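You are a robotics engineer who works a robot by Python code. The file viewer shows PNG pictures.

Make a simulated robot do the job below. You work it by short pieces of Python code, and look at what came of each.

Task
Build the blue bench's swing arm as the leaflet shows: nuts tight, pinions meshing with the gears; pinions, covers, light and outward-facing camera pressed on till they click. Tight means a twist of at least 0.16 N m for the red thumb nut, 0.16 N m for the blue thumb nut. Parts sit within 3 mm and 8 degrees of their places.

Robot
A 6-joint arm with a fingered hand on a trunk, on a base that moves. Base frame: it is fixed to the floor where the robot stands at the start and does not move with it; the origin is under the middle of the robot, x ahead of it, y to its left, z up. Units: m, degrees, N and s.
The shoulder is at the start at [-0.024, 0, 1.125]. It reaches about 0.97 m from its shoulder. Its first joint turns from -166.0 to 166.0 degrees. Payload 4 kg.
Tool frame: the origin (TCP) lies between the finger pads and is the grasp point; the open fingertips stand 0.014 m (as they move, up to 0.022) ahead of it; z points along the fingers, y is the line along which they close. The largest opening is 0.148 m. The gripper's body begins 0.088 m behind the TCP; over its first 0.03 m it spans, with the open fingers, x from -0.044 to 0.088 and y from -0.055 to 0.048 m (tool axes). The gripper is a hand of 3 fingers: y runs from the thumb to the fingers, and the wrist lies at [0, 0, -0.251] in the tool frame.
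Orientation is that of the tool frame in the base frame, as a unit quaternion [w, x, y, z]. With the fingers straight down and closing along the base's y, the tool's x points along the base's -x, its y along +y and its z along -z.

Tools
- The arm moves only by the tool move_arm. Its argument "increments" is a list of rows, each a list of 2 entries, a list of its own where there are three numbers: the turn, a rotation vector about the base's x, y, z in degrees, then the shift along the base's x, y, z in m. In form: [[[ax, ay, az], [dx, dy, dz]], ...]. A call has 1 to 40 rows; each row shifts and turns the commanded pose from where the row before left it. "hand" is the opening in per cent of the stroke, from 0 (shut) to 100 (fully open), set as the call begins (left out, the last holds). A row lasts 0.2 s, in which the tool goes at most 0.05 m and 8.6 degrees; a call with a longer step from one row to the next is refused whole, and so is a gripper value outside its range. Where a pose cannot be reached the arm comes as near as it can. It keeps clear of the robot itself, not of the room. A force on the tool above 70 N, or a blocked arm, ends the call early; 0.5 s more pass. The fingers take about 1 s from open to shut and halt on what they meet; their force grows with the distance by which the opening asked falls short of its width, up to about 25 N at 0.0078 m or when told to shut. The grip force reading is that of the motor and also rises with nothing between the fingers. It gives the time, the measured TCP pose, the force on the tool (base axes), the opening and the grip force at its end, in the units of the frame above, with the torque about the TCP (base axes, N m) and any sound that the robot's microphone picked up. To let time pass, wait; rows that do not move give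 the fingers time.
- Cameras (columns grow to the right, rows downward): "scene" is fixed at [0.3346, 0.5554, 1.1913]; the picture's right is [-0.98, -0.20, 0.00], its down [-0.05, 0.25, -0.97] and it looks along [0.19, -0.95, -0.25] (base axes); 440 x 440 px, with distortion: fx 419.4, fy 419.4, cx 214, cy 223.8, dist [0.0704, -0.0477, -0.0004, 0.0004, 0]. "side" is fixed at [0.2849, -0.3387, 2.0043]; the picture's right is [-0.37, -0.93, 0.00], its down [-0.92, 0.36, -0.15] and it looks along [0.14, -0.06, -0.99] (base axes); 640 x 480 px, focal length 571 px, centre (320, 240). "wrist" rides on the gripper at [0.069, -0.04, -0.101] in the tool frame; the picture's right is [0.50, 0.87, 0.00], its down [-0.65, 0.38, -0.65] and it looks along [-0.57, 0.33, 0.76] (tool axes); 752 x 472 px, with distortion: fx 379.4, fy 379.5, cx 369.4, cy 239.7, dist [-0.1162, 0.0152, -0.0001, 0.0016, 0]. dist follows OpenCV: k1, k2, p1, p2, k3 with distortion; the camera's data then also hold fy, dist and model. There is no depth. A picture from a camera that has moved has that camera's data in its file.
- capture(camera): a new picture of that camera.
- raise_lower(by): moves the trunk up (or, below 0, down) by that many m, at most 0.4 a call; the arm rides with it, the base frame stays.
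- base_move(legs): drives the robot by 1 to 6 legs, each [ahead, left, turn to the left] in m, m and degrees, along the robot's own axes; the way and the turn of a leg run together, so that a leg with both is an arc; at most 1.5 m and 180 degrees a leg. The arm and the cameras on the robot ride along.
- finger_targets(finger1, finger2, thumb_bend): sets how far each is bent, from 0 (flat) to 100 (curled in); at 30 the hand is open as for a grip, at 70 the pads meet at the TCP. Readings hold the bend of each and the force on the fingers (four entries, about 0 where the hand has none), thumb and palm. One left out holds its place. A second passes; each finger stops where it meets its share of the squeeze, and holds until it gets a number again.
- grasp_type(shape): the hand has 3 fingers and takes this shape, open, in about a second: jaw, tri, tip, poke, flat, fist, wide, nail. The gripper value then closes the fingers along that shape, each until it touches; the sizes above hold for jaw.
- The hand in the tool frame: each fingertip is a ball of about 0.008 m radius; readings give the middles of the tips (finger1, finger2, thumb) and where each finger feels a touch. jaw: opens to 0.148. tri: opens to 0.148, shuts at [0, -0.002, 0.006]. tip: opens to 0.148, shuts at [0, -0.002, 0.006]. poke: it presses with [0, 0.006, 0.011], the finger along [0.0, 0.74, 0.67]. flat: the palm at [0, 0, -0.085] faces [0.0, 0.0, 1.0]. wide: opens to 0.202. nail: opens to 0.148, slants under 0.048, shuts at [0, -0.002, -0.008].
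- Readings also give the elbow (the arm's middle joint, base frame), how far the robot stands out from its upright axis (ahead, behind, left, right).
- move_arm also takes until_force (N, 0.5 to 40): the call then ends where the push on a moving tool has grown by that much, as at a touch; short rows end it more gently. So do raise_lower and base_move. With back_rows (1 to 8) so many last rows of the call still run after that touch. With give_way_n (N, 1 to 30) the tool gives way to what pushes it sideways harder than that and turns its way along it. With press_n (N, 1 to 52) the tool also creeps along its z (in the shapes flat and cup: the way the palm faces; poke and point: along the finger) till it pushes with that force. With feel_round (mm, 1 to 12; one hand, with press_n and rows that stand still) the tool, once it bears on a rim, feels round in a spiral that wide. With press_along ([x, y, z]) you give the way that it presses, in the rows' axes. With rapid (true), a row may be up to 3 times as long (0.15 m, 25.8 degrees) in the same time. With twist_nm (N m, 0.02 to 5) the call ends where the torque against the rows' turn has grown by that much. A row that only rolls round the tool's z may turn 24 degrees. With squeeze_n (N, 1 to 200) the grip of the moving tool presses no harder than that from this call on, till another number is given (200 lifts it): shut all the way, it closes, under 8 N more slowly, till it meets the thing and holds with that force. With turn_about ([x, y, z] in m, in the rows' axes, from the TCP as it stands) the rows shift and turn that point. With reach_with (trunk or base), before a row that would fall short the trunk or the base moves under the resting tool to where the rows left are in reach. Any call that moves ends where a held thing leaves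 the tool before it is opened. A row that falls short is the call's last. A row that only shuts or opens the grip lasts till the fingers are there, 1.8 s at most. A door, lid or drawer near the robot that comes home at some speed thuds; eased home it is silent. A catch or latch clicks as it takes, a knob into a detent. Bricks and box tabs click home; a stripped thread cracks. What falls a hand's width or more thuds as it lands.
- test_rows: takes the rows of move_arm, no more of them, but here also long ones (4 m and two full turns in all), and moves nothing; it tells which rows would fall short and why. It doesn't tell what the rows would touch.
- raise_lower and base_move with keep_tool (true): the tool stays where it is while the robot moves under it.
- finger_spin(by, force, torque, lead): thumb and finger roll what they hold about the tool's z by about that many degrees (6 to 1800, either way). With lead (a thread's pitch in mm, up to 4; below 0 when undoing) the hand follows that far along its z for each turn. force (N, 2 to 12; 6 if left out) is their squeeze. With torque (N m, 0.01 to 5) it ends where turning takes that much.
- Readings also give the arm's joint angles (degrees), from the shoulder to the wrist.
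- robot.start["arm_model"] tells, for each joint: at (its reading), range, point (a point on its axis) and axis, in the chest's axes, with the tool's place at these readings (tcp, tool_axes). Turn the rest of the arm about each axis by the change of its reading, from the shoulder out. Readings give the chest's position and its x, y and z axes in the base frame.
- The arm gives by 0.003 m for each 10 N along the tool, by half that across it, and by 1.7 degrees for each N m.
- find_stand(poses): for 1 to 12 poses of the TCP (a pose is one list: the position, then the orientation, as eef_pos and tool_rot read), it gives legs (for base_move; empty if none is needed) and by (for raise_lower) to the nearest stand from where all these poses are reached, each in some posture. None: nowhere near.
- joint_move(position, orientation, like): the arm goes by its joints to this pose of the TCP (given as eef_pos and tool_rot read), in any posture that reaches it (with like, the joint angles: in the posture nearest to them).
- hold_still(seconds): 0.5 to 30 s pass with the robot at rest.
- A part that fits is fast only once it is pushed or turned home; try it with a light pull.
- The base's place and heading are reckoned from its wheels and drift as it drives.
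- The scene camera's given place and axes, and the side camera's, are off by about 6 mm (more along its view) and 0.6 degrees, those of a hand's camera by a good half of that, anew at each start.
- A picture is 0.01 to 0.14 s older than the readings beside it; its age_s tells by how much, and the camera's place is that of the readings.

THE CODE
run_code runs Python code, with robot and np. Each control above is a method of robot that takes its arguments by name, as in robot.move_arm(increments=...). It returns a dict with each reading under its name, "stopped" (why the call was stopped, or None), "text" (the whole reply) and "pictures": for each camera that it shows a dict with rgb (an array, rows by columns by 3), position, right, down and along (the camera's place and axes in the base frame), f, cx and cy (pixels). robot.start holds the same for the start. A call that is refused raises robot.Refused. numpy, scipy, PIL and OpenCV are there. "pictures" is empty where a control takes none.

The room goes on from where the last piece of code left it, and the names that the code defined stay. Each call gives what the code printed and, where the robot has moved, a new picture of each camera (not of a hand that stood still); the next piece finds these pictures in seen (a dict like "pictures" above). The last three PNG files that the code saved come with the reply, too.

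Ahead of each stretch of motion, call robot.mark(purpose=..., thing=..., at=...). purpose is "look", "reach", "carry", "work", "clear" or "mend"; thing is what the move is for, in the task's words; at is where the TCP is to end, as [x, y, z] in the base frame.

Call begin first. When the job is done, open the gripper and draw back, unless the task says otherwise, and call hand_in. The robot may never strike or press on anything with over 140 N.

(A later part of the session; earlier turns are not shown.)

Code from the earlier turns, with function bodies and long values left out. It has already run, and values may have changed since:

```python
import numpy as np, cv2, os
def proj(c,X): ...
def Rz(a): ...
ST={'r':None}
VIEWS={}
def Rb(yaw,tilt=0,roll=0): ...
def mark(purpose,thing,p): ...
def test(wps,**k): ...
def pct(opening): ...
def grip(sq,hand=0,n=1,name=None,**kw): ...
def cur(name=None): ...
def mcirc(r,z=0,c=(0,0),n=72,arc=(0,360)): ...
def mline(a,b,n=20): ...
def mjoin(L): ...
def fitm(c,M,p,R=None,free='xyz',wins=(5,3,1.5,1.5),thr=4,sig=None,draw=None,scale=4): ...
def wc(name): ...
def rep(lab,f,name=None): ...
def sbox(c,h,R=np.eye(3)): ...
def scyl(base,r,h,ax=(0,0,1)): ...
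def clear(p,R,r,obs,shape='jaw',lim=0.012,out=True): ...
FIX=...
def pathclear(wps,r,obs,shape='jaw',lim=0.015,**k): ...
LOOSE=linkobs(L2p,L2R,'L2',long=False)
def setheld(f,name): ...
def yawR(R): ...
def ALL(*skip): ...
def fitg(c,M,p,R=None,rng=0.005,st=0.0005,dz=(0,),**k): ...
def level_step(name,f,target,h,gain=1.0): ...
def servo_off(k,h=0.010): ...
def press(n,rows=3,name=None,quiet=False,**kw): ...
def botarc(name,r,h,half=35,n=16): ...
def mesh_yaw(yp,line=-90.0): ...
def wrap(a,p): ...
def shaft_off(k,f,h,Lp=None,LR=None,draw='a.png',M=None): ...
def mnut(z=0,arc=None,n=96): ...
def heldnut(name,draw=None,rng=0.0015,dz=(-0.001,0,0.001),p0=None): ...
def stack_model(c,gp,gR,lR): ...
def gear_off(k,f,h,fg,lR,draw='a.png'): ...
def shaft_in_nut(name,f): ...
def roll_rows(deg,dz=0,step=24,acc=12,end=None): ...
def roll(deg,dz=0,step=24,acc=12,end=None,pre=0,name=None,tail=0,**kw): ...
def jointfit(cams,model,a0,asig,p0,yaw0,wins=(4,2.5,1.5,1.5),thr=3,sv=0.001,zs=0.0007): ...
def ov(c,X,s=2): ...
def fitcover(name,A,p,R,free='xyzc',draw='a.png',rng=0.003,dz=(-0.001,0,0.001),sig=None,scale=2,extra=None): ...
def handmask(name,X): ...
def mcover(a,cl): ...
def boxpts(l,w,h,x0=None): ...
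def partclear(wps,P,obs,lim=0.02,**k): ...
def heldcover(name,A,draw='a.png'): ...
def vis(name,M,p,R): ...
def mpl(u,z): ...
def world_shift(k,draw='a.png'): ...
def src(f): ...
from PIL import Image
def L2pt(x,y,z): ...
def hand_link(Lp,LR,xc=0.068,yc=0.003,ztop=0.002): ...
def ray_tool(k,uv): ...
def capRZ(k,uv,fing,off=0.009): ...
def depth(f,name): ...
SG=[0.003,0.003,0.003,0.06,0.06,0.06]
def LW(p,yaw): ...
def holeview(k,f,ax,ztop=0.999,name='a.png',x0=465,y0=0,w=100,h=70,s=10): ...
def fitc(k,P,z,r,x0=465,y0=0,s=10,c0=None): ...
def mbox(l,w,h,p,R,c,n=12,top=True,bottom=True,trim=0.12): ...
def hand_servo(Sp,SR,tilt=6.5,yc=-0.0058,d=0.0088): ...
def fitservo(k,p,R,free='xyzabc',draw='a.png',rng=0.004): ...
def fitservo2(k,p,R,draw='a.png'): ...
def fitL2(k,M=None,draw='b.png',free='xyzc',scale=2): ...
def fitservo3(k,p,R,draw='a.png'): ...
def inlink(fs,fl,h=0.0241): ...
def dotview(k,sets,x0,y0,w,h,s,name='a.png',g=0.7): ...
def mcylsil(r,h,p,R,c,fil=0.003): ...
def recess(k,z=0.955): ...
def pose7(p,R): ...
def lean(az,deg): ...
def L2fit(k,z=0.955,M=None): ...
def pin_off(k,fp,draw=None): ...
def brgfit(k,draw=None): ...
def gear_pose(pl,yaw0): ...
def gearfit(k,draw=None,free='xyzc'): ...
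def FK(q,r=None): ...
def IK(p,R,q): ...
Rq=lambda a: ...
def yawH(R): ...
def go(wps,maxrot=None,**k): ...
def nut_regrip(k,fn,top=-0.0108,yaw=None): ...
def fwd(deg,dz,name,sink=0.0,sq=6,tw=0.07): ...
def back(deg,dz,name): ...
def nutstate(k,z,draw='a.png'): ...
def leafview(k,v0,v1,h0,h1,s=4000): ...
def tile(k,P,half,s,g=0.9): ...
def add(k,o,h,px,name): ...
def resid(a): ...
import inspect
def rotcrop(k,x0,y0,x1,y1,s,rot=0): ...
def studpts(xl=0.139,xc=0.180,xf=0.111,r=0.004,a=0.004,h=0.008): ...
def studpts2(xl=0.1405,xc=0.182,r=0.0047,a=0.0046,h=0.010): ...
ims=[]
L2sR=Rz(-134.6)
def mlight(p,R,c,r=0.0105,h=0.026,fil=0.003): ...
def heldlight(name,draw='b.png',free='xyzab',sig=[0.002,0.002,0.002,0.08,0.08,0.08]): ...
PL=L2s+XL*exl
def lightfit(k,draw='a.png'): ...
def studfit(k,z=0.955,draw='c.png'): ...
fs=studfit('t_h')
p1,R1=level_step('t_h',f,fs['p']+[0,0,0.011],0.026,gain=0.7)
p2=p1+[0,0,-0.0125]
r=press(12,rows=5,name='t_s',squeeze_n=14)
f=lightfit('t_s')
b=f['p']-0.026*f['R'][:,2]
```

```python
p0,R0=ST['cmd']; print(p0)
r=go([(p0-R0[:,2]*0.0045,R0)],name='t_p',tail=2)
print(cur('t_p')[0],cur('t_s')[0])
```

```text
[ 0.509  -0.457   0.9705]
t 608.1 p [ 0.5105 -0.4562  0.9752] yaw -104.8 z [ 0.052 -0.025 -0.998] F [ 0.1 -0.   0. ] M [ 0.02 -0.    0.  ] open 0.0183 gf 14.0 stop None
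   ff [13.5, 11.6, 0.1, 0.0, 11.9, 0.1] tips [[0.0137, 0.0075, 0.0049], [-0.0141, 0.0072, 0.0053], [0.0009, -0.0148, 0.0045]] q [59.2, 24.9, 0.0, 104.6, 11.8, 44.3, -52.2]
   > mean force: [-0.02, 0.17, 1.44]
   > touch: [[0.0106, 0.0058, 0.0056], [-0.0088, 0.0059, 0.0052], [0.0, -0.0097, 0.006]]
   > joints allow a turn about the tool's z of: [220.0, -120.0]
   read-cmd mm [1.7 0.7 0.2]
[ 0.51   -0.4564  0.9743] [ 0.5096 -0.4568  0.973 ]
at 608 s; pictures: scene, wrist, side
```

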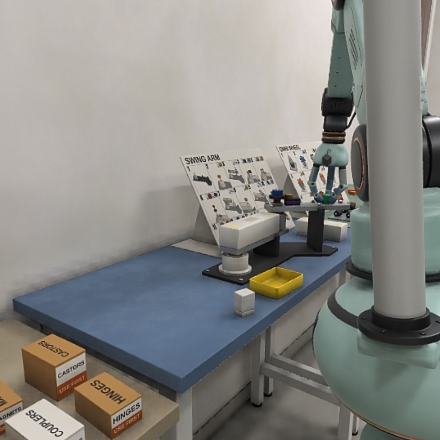

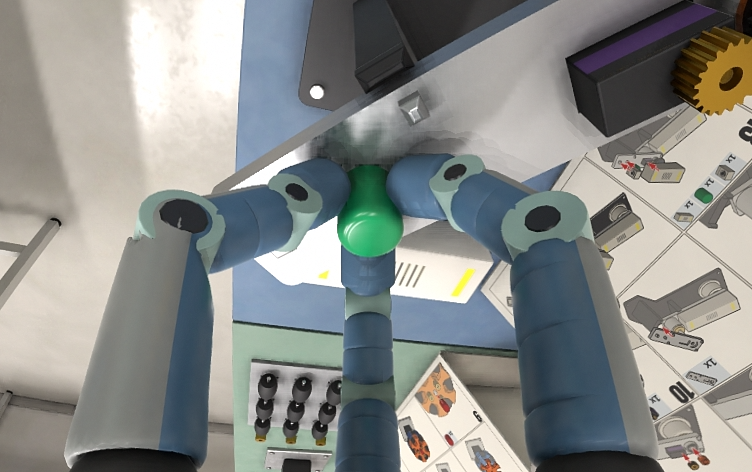

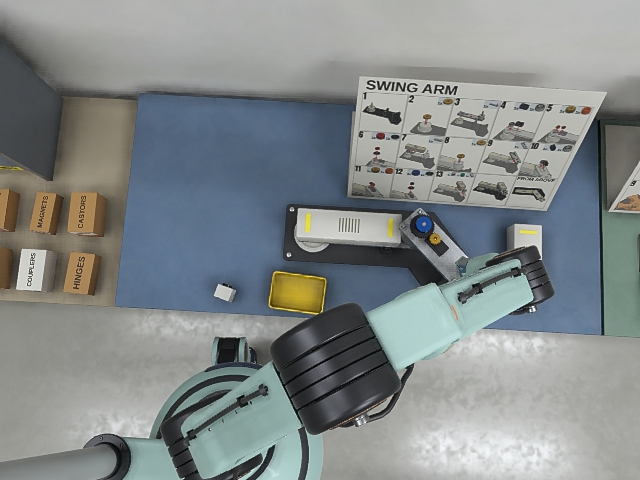

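```python
p0,R0=ST['cmd']
r=go([(p0+[0,0,0.0015],R0)],name='t_p2',tail=2)
print(cur('t_p2')[0])
```

```text
t 608.8 p [ 0.5106 -0.4563  0.9755] yaw -104.8 z [ 0.052 -0.025 -0.998] F [-0.6 -0.4 -2.9] M [ 0.02 -0.01 -0.01] open 0.0182 gf 14.3 stop None
   ff [12.8, 11.2, 0.1, 0.0, 11.4, 0.1] tips [[0.0137, 0.0075, 0.0049], [-0.0141, 0.0072, 0.0053], [0.0009, -0.0148, 0.0045]] q [59.2, 24.8, 0.0, 104.7, 11.8, 44.3, -52.2]
   > mean force: [0.27, 0.15, -2.07]
   > touch: [[0.0099, 0.0062, 0.006], [-0.0097, 0.0065, 0.0044], [0.0003, -0.0106, 0.0053]]
   > joints allow a turn about the tool's z of: [220.0, -120.0]
   read-cmd mm [ 1.8  0.6 -1. ]
[ 0.51   -0.4564  0.9746]
at 609 s; pictures: scene, wrist, side
```

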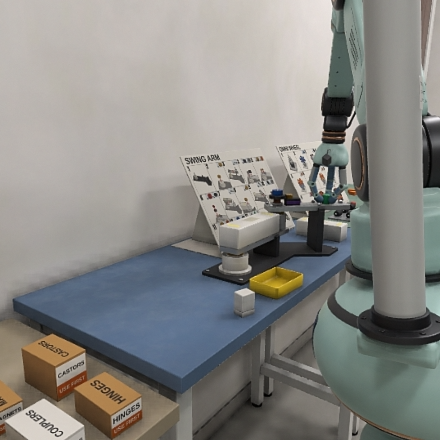

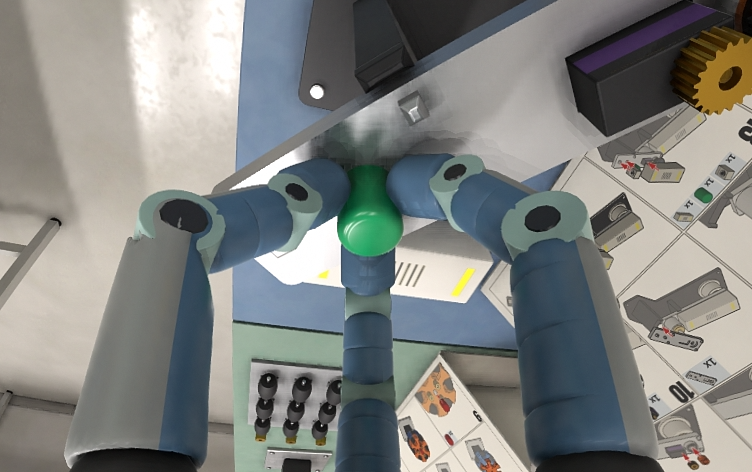

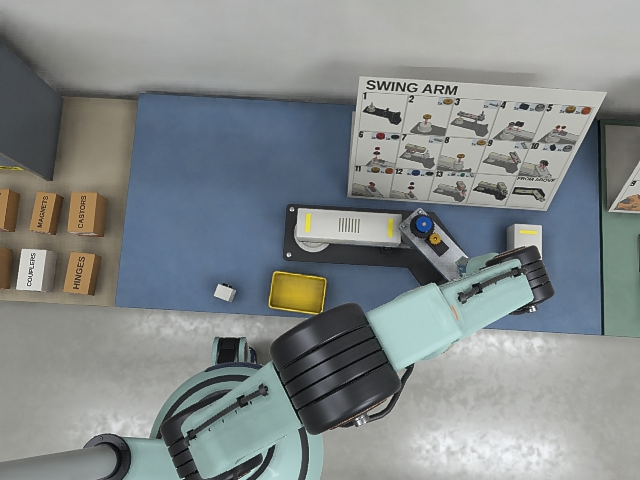

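```python
CP=np.array([0.4696,0.0148,0.8636]); CPR=Rz(-16.4)
cand=[]
for k in VIEWS:
    try: c=wc(k)
    except Exception: continue
    d=CP-[0,0,0.02]-c['position']; z=d@c['along']
    if z>0.05 and np.linalg.norm(d)<1.5*z:
        q=np.array(proj(c,CP-[0,0,0.02])).ravel()[:2]
        if 30<q[0]<722 and 30<q[1]<442 and not handmask(k,np.array([CP-[0,0,0.02]]))[0]: cand.append((np.linalg.norm(d),k,q.round()))
cand.sort(key=lambda t:t[0]); print([(round(a,3),k) for a,k,q in cand[:25]])
ims=[tile(k,CP-[0,0,0.02],int(min(110,0.045*380/a)),360)[0] for a,k,q in cand[:12]]
while len(ims)%4: ims.append(np.zeros_like(ims[0]))
Image.fromarray(np.vstack([np.hstack(ims[i:i+4]) for i in range(0,len(ims),4)])).save('a.png')
```

```text
Traceback (most recent call last):
  File "code322", line 9, in <module>
    if 30<q[0]<722 and 30<q[1]<442 and not handmask(k,np.array([CP-[0,0,0.02]]))[0]: cand.append((np.linalg.norm(d),k,q.round()))
                                           ~~~~~~~~^^^^^^^^^^^^^^^^^^^^^^^^^^^^^
  File "code159", line 14, in handmask
    c=wc(name); p,R=cur(name); t=np.array(VIEWS[name]['tips']); P,Rr,Lb=handpts(np.hypot(t[:,0],t[:,1]),'nail' if t[:,2].mean()<-0.002 else 'jaw'); k=[i for i,l in enumerate(Lb) if l[:2] in('f1','f2','th')]
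                                          ~~~~~~~~~~~^^^^^^^^
KeyError: 'tips'
at 609 s; pictures: none, as the robot has not moved
```

```python
cand=[]
for k in VIEWS:
    try:
        c=wc(k)
        d=CP-[0,0,0.02]-c['position']; z=d@c['along']
        if z>0.05 and np.linalg.norm(d)<1.5*z:
            q=np.array(proj(c,CP-[0,0,0.02])).ravel()[:2]
            if 30<q[0]<722 and 30<q[1]<442 and not ('tips' in VIEWS[k] and handmask(k,np.array([CP-[0,0,0.02]]))[0]): cand.append((np.linalg.norm(d),k,q.round()))
    except Exception as e: pass
cand.sort(key=lambda t:t[0]); print([(round(a,3),k) for a,k,q in cand[:25]])
ims=[tile(k,CP-[0,0,0.02],int(min(110,0.045*380/a)),360)[0] for a,k,q in cand[:12]]
while len(ims)%4: ims.append(np.zeros_like(ims[0]))
Image.fromarray(np.vstack([np.hstack(ims[i:i+4]) for i in range(0,len(ims),4)])).save('a.png')
```

```text
[(np.float64(0.173), 'p2_dn'), (np.float64(0.174), 'c3'), (np.float64(0.189), 'c1'), (np.float64(0.191), 'p2_hov'), (np.float64(0.219), 'p2'), (np.float64(0.229), 'p5'), (np.float64(0.236), 'p1'), (np.float64(0.312), 'k1'), (np.float64(0.313), 'n18'), (np.float64(0.342), 'n8'), (np.float64(0.344), 'n10'), (np.float64(0.345), 'n12'), (np.float64(0.44), 'k7'), (np.float64(0.44), 'd1'), (np.float64(0.481), 'h8'), (np.float64(0.513), 'h16'), (np.float64(0.514), 'h15'), (np.float64(0.517), 'h14'), (np.float64(0.522), 'h11'), (np.float64(0.524), 'h12'), (np.float64(0.525), 'h13'), (np.float64(0.528), 'h10'), (np.float64(0.53), 'm_j'), (np.float64(0.531), 'm_d'), (np.float64(0.531), 'm_f')]
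at 609 s; pictures: a.png
```

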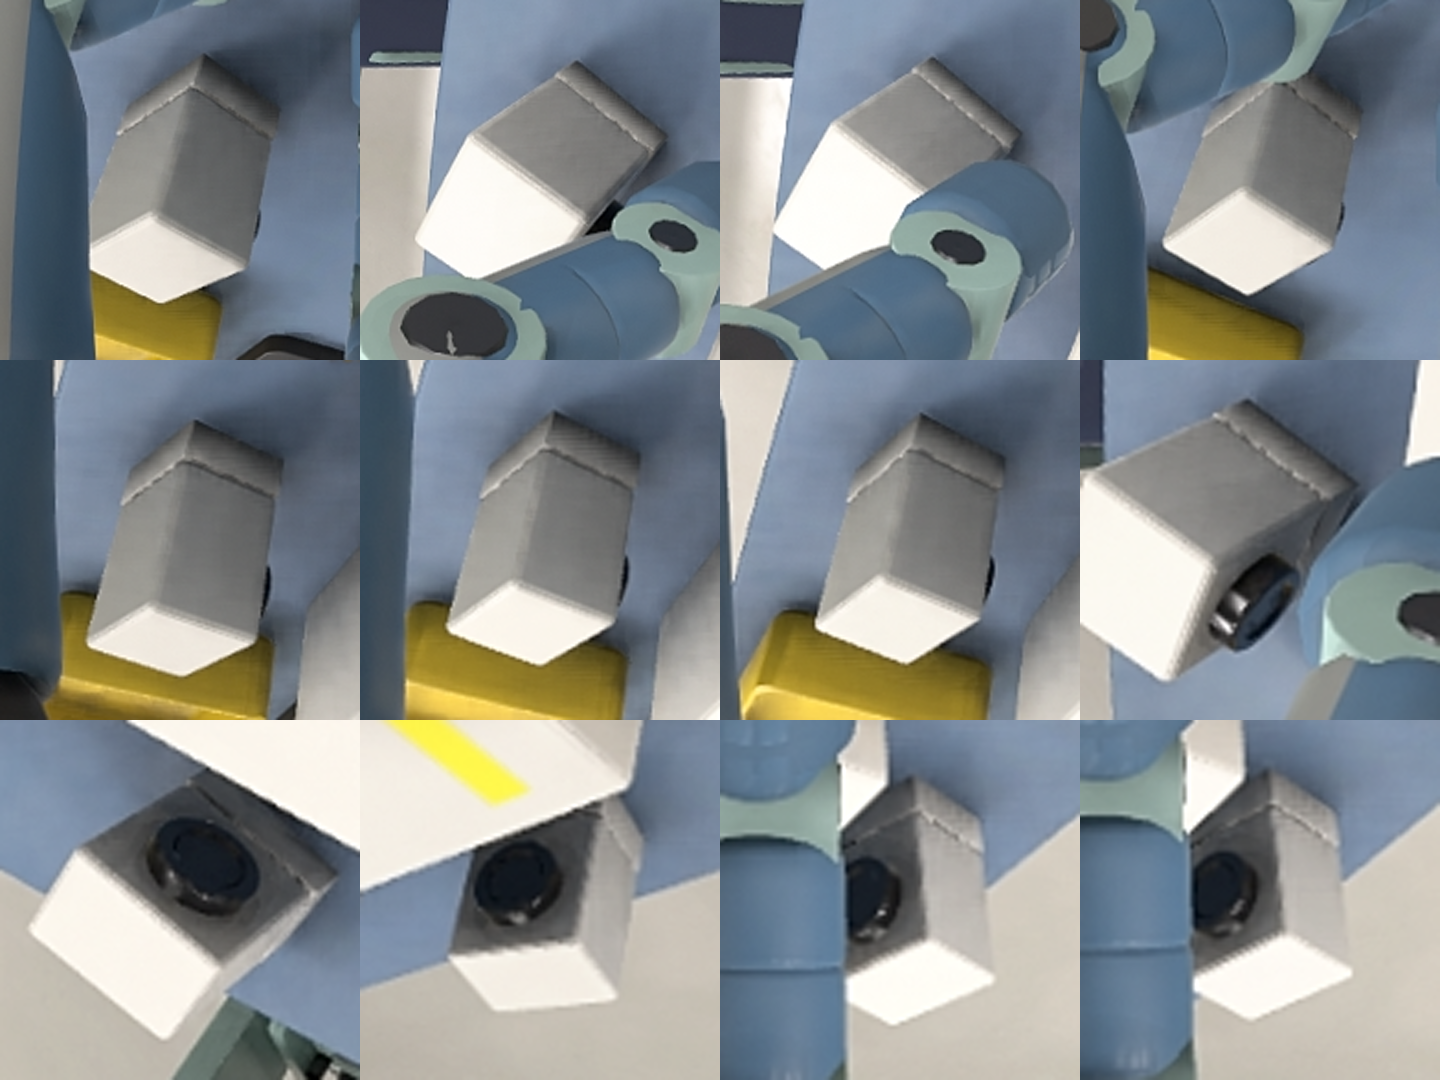

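```python
def mcam(a,p,R,c,n=12):
    l,w,h,e,hb=a   # body length, width, height, foot overhang, foot height; origin: middle of the top
    C=R.T@(np.array(c['position'])-p); hx,hy=l/2,w/2; rr=0.0005
    see={('x',1):C[0]>hx,('x',-1):C[0]<-hx,('y',1):C[1]>hy,('y',-1):C[1]<-hy}
    L_=[]
    def ln(a_,b_,n=n,trim=0.12):
        a_=np.array(a_,float); b_=np.array(b_,float); L_.append(mline(a_+(b_-a_)*trim,b_-(b_-a_)*trim,n))
    for s in (1,-1):
        if not see[('x',s)]: ln((s*(hx-rr),-hy,-rr),(s*(hx-rr),hy,-rr))
        else: ln((s*(hx+e),-hy-e,-h),(s*(hx+e),hy+e,-h))
        if not see[('y',s)]: ln((-hx,s*(hy-rr),-rr),(hx,s*(hy-rr),-rr))
        else: ln((-hx-e,s*(hy+e),-h),(hx+e,s*(hy+e),-h))
        for t in (1,-1):
            if see[('x',s)]!=see[('y',t)]:
                ln((s*(hx-rr),t*(hy-rr),0),(s*(hx-rr),t*(hy-rr),-h+hb),14)
                ln((s*(hx+e),t*(hy+e),-h+hb),(s*(hx+e),t*(hy+e),-h),3,0.2)
    return mjoin(L_)
ACAM=[0.025,0.031,0.0436,0.0003,0.008]
ims=[]
for k in ['p2_dn','p2_hov','p2','p5','p1','c3']:
    c=wc(k); M=vis(k,mcam(ACAM,CP,CPR,c),CP,CPR) if 'tips' in VIEWS[k] else mcam(ACAM,CP,CPR,c)
    f=fitg(c,M,CP,CPR,rng=0.003,free='xyc',thr=3); rep(k,f)
    X=M[0]@f['R'].T+f['p']; q=np.array(proj(c,CP-[0,0,0.02])).ravel()[:2].astype(int); q=np.clip(q,[80,80],[672,392])
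    ims.append(dotview(k,[(X,(255,0,0))],q[0]-80,q[1]-80,160,160,3,name=None,g=1.0))
Image.fromarray(np.vstack([np.hstack(ims[:3]),np.hstack(ims[3:])])).save('a.png')
```

```text
p2_dn p [0.4709 0.0117 0.8636] yaw -17.50 n [0. 0. 1.] q 0.77 rms 0.28
   p2_hov p [0.4705 0.0157 0.8636] yaw -15.85 n [0. 0. 1.] q 0.80 rms 0.13
   p2 p [0.4714 0.0124 0.8636] yaw -19.41 n [0. 0. 1.] q 0.70 rms 0.31
   p5 p [0.4711 0.0123 0.8636] yaw -17.58 n [0. 0. 1.] q 0.72 rms 0.28
   p1 p [0.4728 0.0118 0.8636] yaw -19.00 n [0. 0. 1.] q 0.64 rms 0.31
   c3 p [0.4696 0.0143 0.8636] yaw -16.48 n [0. 0. 1.] q 0.87 rms 0.15
at 609 s; pictures: a.png
```

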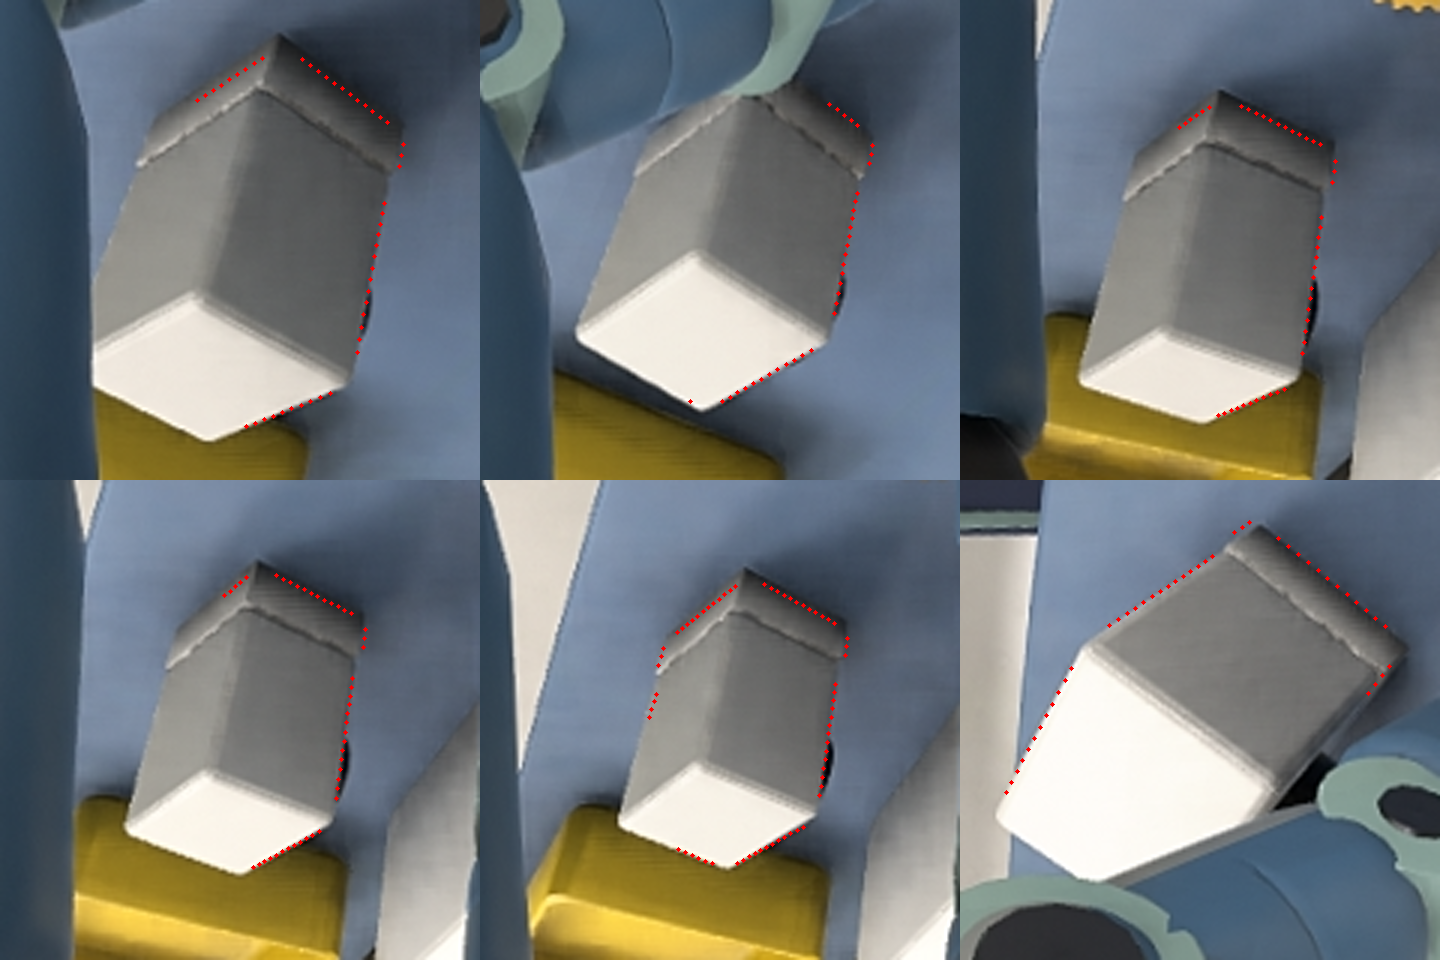

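```python
import io,contextlib
def camgrasp(az,deg,dz=0.012,CPx=None,yawc=-16.8):
    CPx=CP if CPx is None else CPx
    R=lean(az,deg)@Rb(yawc-90); g=CPx-[0,0,dz]
    return g-R@np.array([0,-0.0048,0.006]),R
p0,R0=ST['cmd']
for az in (-16.8,0,12):
  for deg in (6,7,8,9,10,11,12):
    pg,Rg=camgrasp(az,deg)
    w_=[(p0+[0,0,0.05],R0),(np.array([0.53,-0.15,1.0]),Rg),(pg+[0,0,0.04],Rg),(pg,Rg)]
    s=io.StringIO()
    with contextlib.redirect_stdout(s): test(w_)
    print(az,deg,pg.round(4),s.getvalue()[:230].replace('\n',' | '))
```

```text
-16.8 6 [0.4748 0.0132 0.8571] 18 would fall short: row 16 (row 16: joint 3 at its end (1 is at the shoulder); short by 0.028 m and 0.0 degrees; the last pose is in reach with the trunk moved by -0.05 m; with reach_with the robot looks for a place from which th
-16.8 7 [0.4749 0.0132 0.857 ] 18 would fall short: row 16 (row 16: joint 3 at its end (1 is at the shoulder); short by 0.01 m and 0.0 degrees; the last pose is in reach with the trunk moved by -0.05 m; with reach_with the robot looks for a place from which the
-16.8 8 [0.4749 0.0132 0.8569] 18 every row is in reach | fingertips at the last pose, as now bent (base frame): [[0.452, -0.183, 0.85], [0.433, -0.203, 0.85], [0.425, -0.178, 0.853]] | 
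-16.8 9 [0.475  0.0132 0.8568] 18 every row is in reach | fingertips at the last pose, as now bent (base frame): [[0.452, -0.183, 0.85], [0.433, -0.204, 0.85], [0.426, -0.178, 0.853]] | 
-16.8 10 [0.4751 0.0131 0.8567] 18 every row is in reach | fingertips at the last pose, as now bent (base frame): [[0.452, -0.183, 0.849], [0.433, -0.204, 0.85], [0.426, -0.178, 0.854]] | 
-16.8 11 [0.4752 0.0131 0.8566] 18 every row is in reach | fingertips at the last pose, as now bent (base frame): [[0.452, -0.183, 0.849], [0.433, -0.203, 0.849], [0.426, -0.178, 0.854]] | 
-16.8 12 [0.4753 0.0131 0.8565] 18 every row is in reach | fingertips at the last pose, as now bent (base frame): [[0.452, -0.183, 0.849], [0.433, -0.203, 0.849], [0.426, -0.178, 0.854]] | 
0 6 [0.4748 0.0134 0.8571] 18 would fall short: row 16 (row 16: joint 3 at its end (1 is at the shoulder); short by 0.019 m and 0.0 degrees; the last pose is in reach with the trunk moved by -0.05 m; with reach_with the robot looks for a place from which th
0 7 [0.4749 0.0134 0.857 ] 18 every row is in reach | fingertips at the last pose, as now bent (base frame): [[0.452, -0.183, 0.85], [0.433, -0.203, 0.851], [0.426, -0.178, 0.853]] | 
0 8 [0.475  0.0134 0.8569] 18 every row is in reach | fingertips at the last pose, as now bent (base frame): [[0.452, -0.183, 0.849], [0.433, -0.203, 0.851], [0.426, -0.178, 0.853]] | 
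0 9 [0.4751 0.0134 0.8568] 18 every row is in reach | fingertips at the last pose, as now bent (base frame): [[0.452, -0.183, 0.849], [0.433, -0.203, 0.85], [0.426, -0.178, 0.853]] | 
0 10 [0.4752 0.0134 0.8567] 18 every row is in reach | fingertips at the last pose, as now bent (base frame): [[0.452, -0.183, 0.849], [0.433, -0.203, 0.85], [0.426, -0.178, 0.853]] | 
0 11 [0.4753 0.0134 0.8566] 18 every row is in reach | fingertips at the last pose, as now bent (base frame): [[0.451, -0.183, 0.849], [0.433, -0.204, 0.85], [0.425, -0.178, 0.854]] | 
0 12 [0.4753 0.0134 0.8565] 18 every row is in reach | fingertips at the last pose, as now bent (base frame): [[0.451, -0.183, 0.848], [0.433, -0.204, 0.85], [0.425, -0.178, 0.854]] | 
12 6 [0.4748 0.0135 0.8571] 18 would fall short: row 16 (row 16: joint 3 at its end (1 is at the shoulder); short by 0.019 m and 0.0 degrees; the last pose is in reach with the trunk moved by -0.05 m; with reach_with the robot looks for a place from which th
12 7 [0.4749 0.0136 0.857 ] 18 every row is in reach | fingertips at the last pose, as now bent (base frame): [[0.452, -0.183, 0.85], [0.433, -0.204, 0.851], [0.426, -0.178, 0.853]] | 
12 8 [0.475  0.0136 0.857 ] 18 every row is in reach | fingertips at the last pose, as now bent (base frame): [[0.452, -0.183, 0.849], [0.433, -0.204, 0.851], [0.426, -0.178, 0.853]] | 
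12 9 [0.4751 0.0136 0.8569] 18 every row is in reach | fingertips at the last pose, as now bent (base frame): [[0.452, -0.183, 0.849], [0.433, -0.204, 0.851], [0.425, -0.178, 0.853]] | 
12 10 [0.4752 0.0136 0.8568] 18 every row is in reach | fingertips at the last pose, as now bent (base frame): [[0.451, -0.183, 0.848], [0.433, -0.204, 0.851], [0.425, -0.178, 0.853]] | 
12 11 [0.4752 0.0136 0.8567] 18 every row is in reach | fingertips at the last pose, as now bent (base frame): [[0.451, -0.183, 0.848], [0.433, -0.203, 0.851], [0.425, -0.178, 0.853]] | 
12 12 [0.4753 0.0137 0.8566] 18 every row is in reach | fingertips at the last pose, as now bent (base frame): [[0.451, -0.183, 0.848], [0.433, -0.203, 0.851], [0.425, -0.178, 0.854]] |
at 609 s; pictures: scene, wrist, side
```

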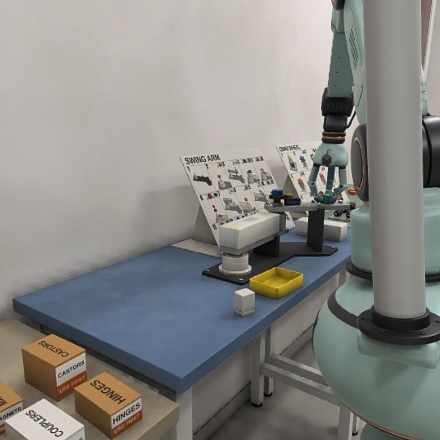

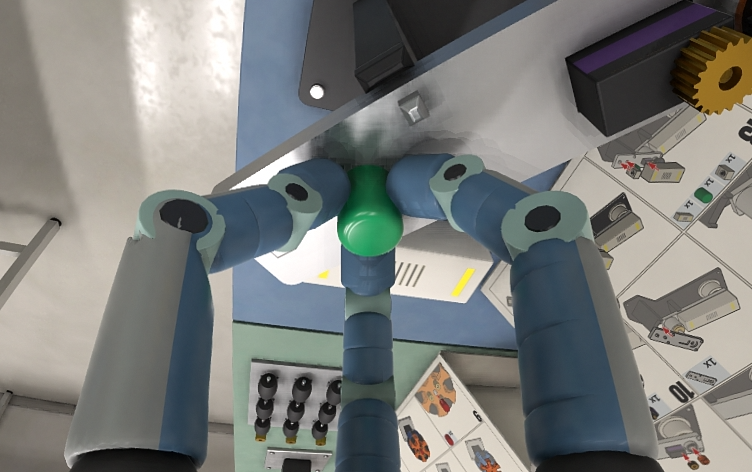

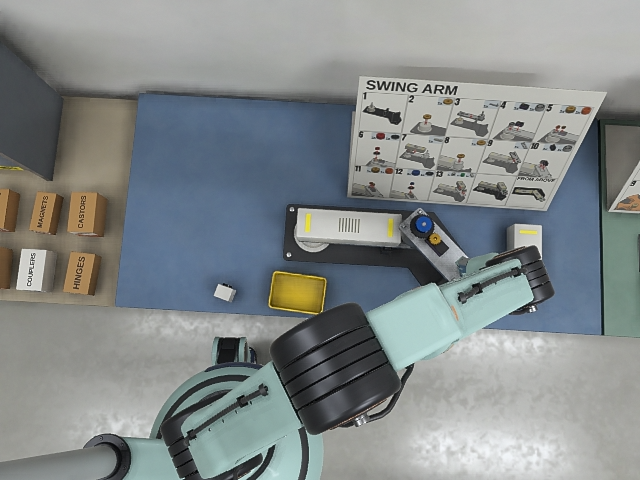

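```python
pg,Rg=camgrasp(-16.8,9.5)
p0,R0=ST['cmd']
FIX['light']=scyl(PL[0],PL[1],0.0107,0.9545,0.981) if False else FIX.get('light')
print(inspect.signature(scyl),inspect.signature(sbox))
FIX.pop('light',None)
wps=[(p0+[0,0,0.04],R0),(np.array([0.50,-0.30,1.02]),Rb(-105,0)),(np.array([0.49,-0.06,0.96]),Rg),(pg+[0.003,-0.003,0.055],Rg),(pg+[0,0,0.036],Rg)]
test(wps); pathclear(wps,0.031,ALL('light'),'tip',0.025)
clear(pg,Rg,0.031,ALL('light'),'tip',0.03)
```

```text
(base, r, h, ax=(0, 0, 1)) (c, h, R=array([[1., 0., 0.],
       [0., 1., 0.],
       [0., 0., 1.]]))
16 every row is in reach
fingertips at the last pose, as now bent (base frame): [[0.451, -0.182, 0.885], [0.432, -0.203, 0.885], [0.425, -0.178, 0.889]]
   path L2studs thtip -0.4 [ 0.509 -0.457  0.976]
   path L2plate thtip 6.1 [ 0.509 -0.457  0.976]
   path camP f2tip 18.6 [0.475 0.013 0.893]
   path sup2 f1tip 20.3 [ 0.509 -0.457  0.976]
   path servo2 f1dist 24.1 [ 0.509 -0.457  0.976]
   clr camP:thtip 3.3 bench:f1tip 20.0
at 609 s; pictures: scene, wrist, side
```

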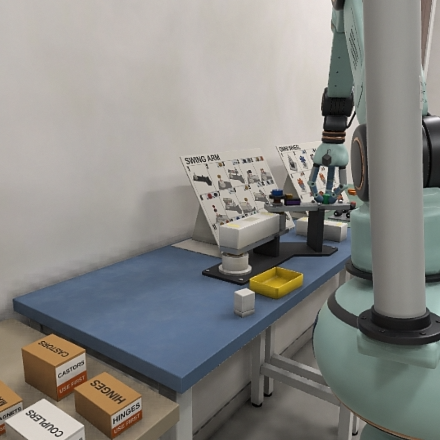

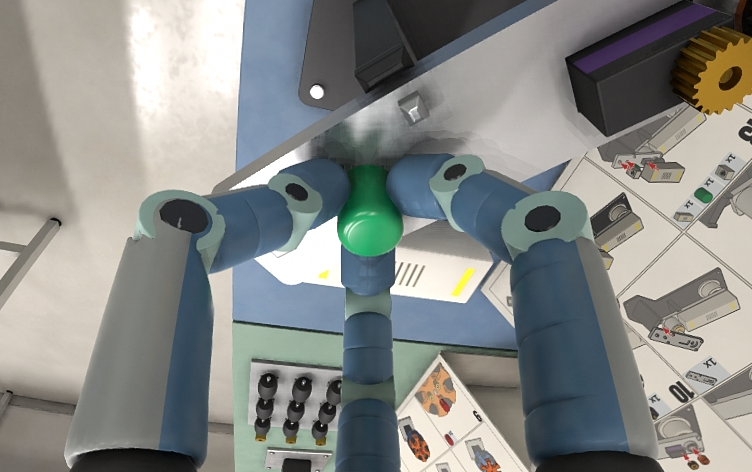

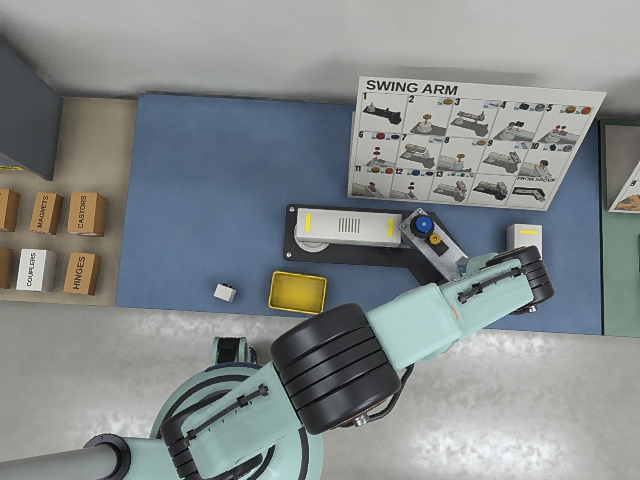

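```python
FIX['lightS']=scyl(np.array([0.5097,-0.4563,0.9545]),0.0107,0.0265); LOOSE.pop('light',None)
pathclear(wps,0.031,{'l':FIX['lightS']},'tip',0.025)
mark('clear','light',p0+[0,0,0.04])
r=grip(14,hand=pct(0.046),n=1,name='t_r')
mark('reach','camera',pg)
r=go(wps,maxrot=25,name='u_hov')
c=wc('u_hov'); M=vis('u_hov',mcam(ACAM,CP,CPR,c),CP,CPR)
f=fitg(c,M,CP,CPR,rng=0.004,free='xyc',thr=3,draw='a.png',scale=6); rep('cam',f,'u_hov')
Image.fromarray(wc('t_r')['rgb']).save('b.png')
```

```text
path l f1tip 11.6 [ 0.509 -0.457  0.976]
t 610.0 p [ 0.5091 -0.4563  0.9767] yaw -104.9 z [ 0.049 -0.028 -0.998] F [ 0.3 -0.7  1.1] M [0.01 0.   0.  ] open 0.047 gf 0.0 stop None
   ff [0.1, 0.0, 0.0, 0.1, 0.1, 0.0] tips [[0.027, 0.0142, 0.0065], [-0.0268, 0.0163, 0.0063], [0.0001, -0.0316, 0.0058]] q [59.2, 24.7, 0.0, 104.6, 11.8, 44.4, -52.1]
   > mean force: [0.04, 0.05, -0.54]
   > joints allow a turn about the tool's z of: [220.0, -120.0]
t 613.6 p [0.4752 0.0143 0.8909] yaw -107.3 z [-0.161  0.046 -0.986] F [-0.6 -1.1  0.4] M [-0.04  0.    0.02] open 0.0468 gf 0.1 stop None
   ff [0.1, 0.0, 0.1, 0.0, 0.0, 0.0] tips [[0.0273, 0.0167, 0.0072], [-0.0268, 0.0163, 0.0063], [0.0001, -0.0316, 0.0058]] q [-7.8, 12.7, 0.0, 145.7, 7.1, 23.1, 18.3]
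   > joints allow a turn about the tool's z of: [150.0, -190.0]
   read-cmd mm [ 0.1  1.1 -1.8]
   cam p [0.4708 0.0128 0.8636] yaw -18.14 n [0. 0. 1.] q 0.62 rms 0.29 tool mm [-2.86 -0.1  26.74]
at 614 s; pictures: scene, wrist, side, a.png, b.png
```

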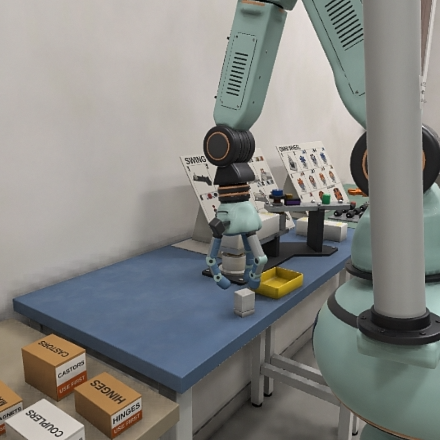

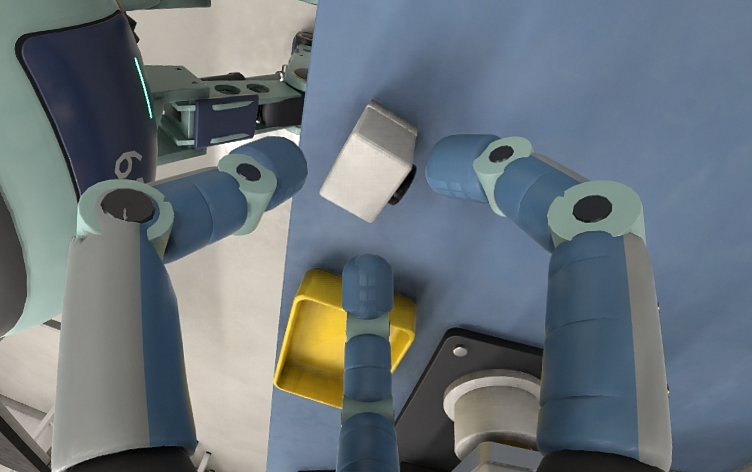

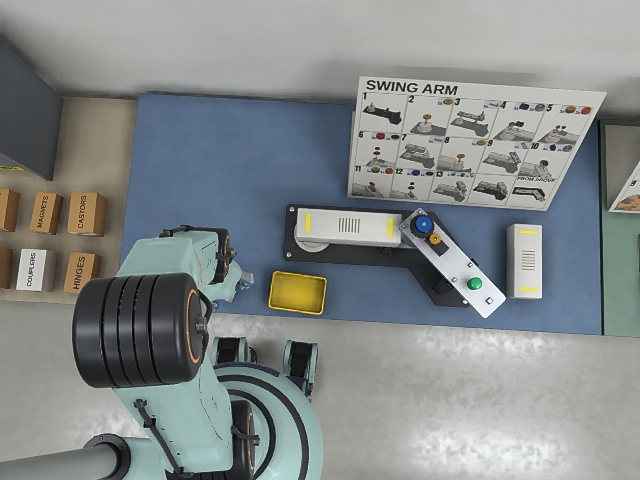

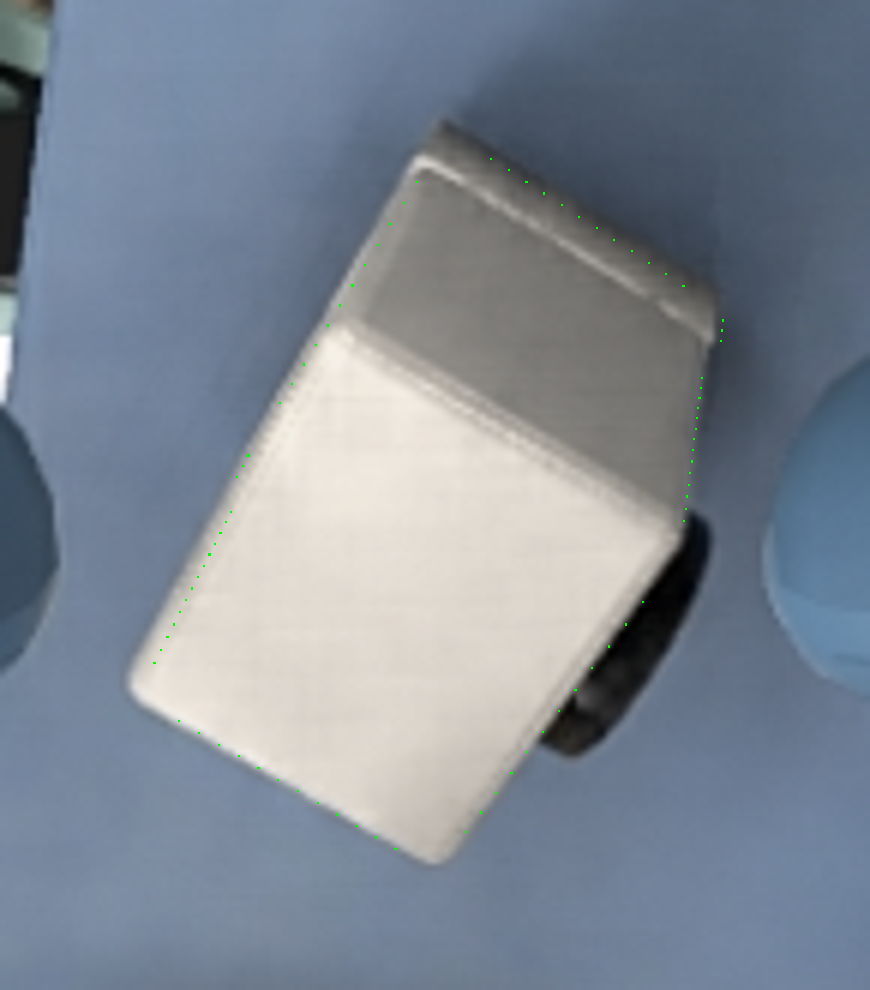

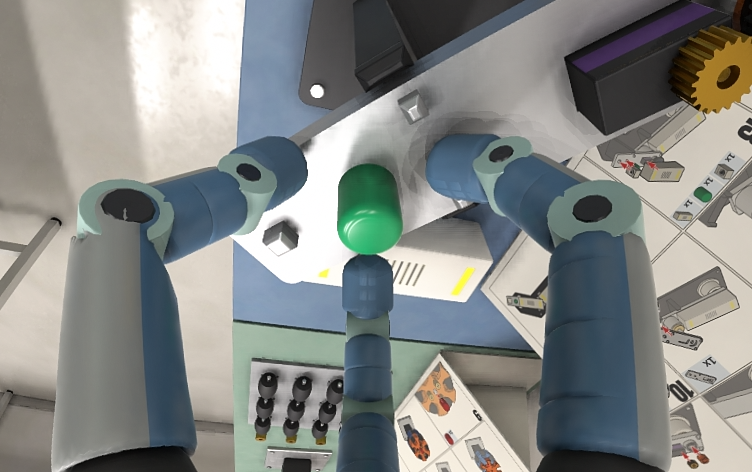

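```python
ks=['u_hov','p2_dn','p2_hov','p2','p5','p1','c3']
def camscore(a,ks=ks,out=False):
    tot=0; res=[]
    for k in ks:
        c=wc(k); p=np.array([0.4698,0.0143,0.820+a[2]]); M=mcam(a,p,CPR,c)
        if k=='c3': M=vis(k,M,p,CPR)
        try:
            f=fitm(c,M,p,CPR,free='xyc',thr=3,wins=(4,2.5,1.5,1.5))
        except Exception as e:
            return -1
        res.append(f); tot+=f['q']-0.3*f['rms'] if 'q' in f else 0
        if out: rep(k,f)
    return tot/len(ks)
print(f.keys())
best=[]
for l in (0.025,0.026,0.027):
  for w in (0.031,0.032,0.033):
    for h in (0.0425,0.0435,0.0445):
        best.append((round(camscore([l,w,h,0.0,0.008]),3),l,w,h))
best.sort(reverse=True); print(best[:8])
```

```text
dict_keys(['p', 'R', 'q', 'rms', 'uv', 'im'])
[(np.float64(0.776), 0.026, 0.032, 0.0445), (np.float64(0.723), 0.026, 0.032, 0.0435), (np.float64(0.718), 0.026, 0.031, 0.0445), (np.float64(0.697), 0.026, 0.033, 0.0425), (np.float64(0.697), 0.025, 0.032, 0.0445), (np.float64(0.691), 0.026, 0.033, 0.0445), (np.float64(0.672), 0.025, 0.033, 0.0445), (np.float64(0.671), 0.026, 0.031, 0.0435)]
at 614 s; pictures: none, as the robot has not moved
```

```python
best=[]
for l in (0.0255,0.026,0.0265):
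  for w in (0.0315,0.032,0.0325):
    for h in (0.044,0.0445,0.045,0.0455):
        best.append((round(camscore([l,w,h,0.0,0.008]),3),l,w,h))
best.sort(reverse=True); print(best[:8])
ACAM=[0.026,0.032,0.0445,0.0,0.008]
camscore(ACAM,out=True)
CP=np.array([0.4698,0.0143,0.8645])
c=wc('u_hov'); f=fitg(c,mcam(ACAM,CP,CPR,c),CP,CPR,rng=0.003,free='xyc',thr=3,draw='a.png',scale=6); rep('cam',f,'u_hov')
f6=fitg(c,mcam(ACAM,CP,CPR,c),CP,CPR,rng=0.003,free='xyzabc',thr=3,sig=SG); rep('cam6',f6,'u_hov')
```

```text
[(np.float64(0.776), 0.026, 0.032, 0.0445), (np.float64(0.752), 0.026, 0.0315, 0.0445), (np.float64(0.74), 0.026, 0.0325, 0.0445), (np.float64(0.729), 0.026, 0.0315, 0.045), (np.float64(0.729), 0.026, 0.0315, 0.044), (np.float64(0.729), 0.0255, 0.032, 0.0445), (np.float64(0.729), 0.0255, 0.0315, 0.045), (np.float64(0.727), 0.0255, 0.0325, 0.0445)]
   u_hov p [0.4703 0.014  0.8645] yaw -17.05 n [0. 0. 1.] q 0.83 rms 0.34
   p2_dn p [0.4697 0.0133 0.8645] yaw -16.84 n [0. 0. 1.] q 0.76 rms 0.28
   p2_hov p [0.4696 0.0169 0.8645] yaw -14.03 n [0. 0. 1.] q 0.73 rms 0.31
   p2 p [0.4705 0.015  0.8645] yaw -15.36 n [0. 0. 1.] q 0.93 rms 0.30
   p5 p [0.4702 0.0143 0.8645] yaw -15.99 n [0. 0. 1.] q 0.94 rms 0.26
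   p1 p [0.4719 0.0143 0.8645] yaw -15.92 n [0. 0. 1.] q 0.89 rms 0.24
   c3 p [0.4702 0.0139 0.8645] yaw -16.05 n [0. 0. 1.] q 0.93 rms 0.18
   cam p [0.4703 0.0141 0.8645] yaw -17.00 n [0. 0. 1.] q 0.85 rms 0.36 tool mm [-1.83 -1.07 25.98]
   cam6 p [0.4702 0.0149 0.8649] yaw -16.67 n [0.002 0.043 0.999] q 0.87 rms 0.24 tool mm [-1.07 -1.44 25.64]
at 614 s; pictures: a.png
```

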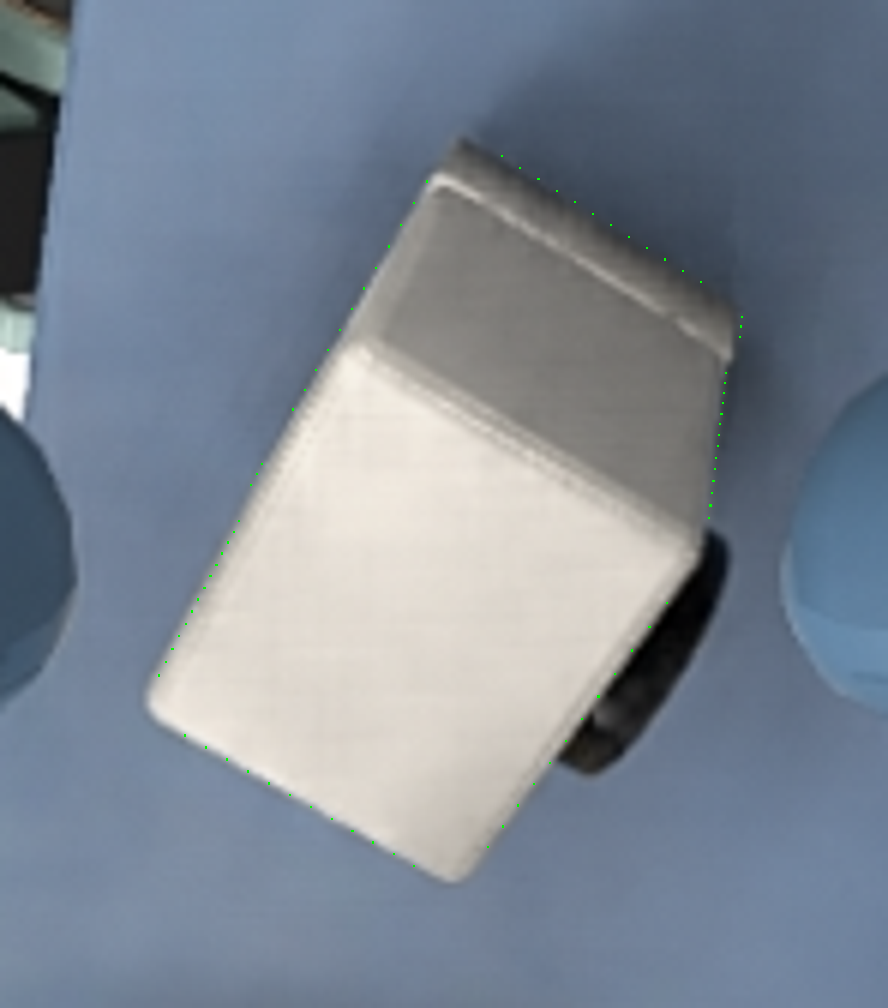

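```python
CP=np.array([0.4703,0.0143,0.8645]); CPR=Rz(-16.7)
pg,Rg=camgrasp(-16.7,9.5,CPx=CP,yawc=-16.7)
pr,Rr=cur('u_hov'); pc,Rcm=ST['cmd']; print(pr,pc,pg)
p1=pc+(pg-pr); R1=(Rg@Rr.T)@Rcm
wps=[(p1+[0,0,0.02],R1),(p1,R1)]
test(wps)
LOOSE['camP']=sbox(CP-[0,0,0.02225],np.array([0.013,0.016,0.02225]),CPR)
pathclear(wps,0.0315,ALL(),'tip',0.012)
r=go(wps,name='u_dn',until_force=3)
c=wc('u_dn'); f=fitg(c,vis('u_dn',mcam(ACAM,CP,CPR,c),CP,CPR),CP,CPR,rng=0.003,free='xyc',thr=3,draw='a.png',scale=5); rep('cam',f,'u_dn'); depth(f,'u_dn')
```

```text
[0.4761 0.0144 0.8899] [0.4751 0.0131 0.8927] [0.4758 0.0127 0.8576]
3 every row is in reach
fingertips at the last pose, as now bent (base frame): [[0.465, -0.179, 0.851], [0.429, -0.219, 0.851], [0.412, -0.169, 0.858]]
   path camP f1tip 4.3 [0.475 0.011 0.872]
t 615.3 p [0.474  0.0124 0.8595] yaw -106.7 z [-0.156  0.051 -0.986] F [ 0.3 -0.2 -0.7] M [ 0.04 -0.01 -0.01] open 0.0468 gf 0.1 stop None
   ff [0.0, 0.0, 0.1, 0.0, 0.1, 0.0] tips [[0.0273, 0.0167, 0.0072], [-0.0268, 0.0163, 0.0063], [0.0001, -0.0316, 0.0058]] q [-7.1, 18.7, 0.0, 146.1, 10.7, 16.5, 13.5]
   > joints allow a turn about the tool's z of: [160.0, -180.0]
   read-cmd mm [-0.8  1.  -0.9]
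   cam p [0.4701 0.0137 0.8645] yaw -16.56 n [0. 0. 1.] q 0.79 rms 0.18 tool mm [-0.49 -6.05 -3.63]
   tips in link frame mm [[20.7, 27.8, -14.3], [20.4, -26.3, -13.5], [-26.7, 0.6, -5.1]]
at 615 s; pictures: scene, wrist, side, a.png
```

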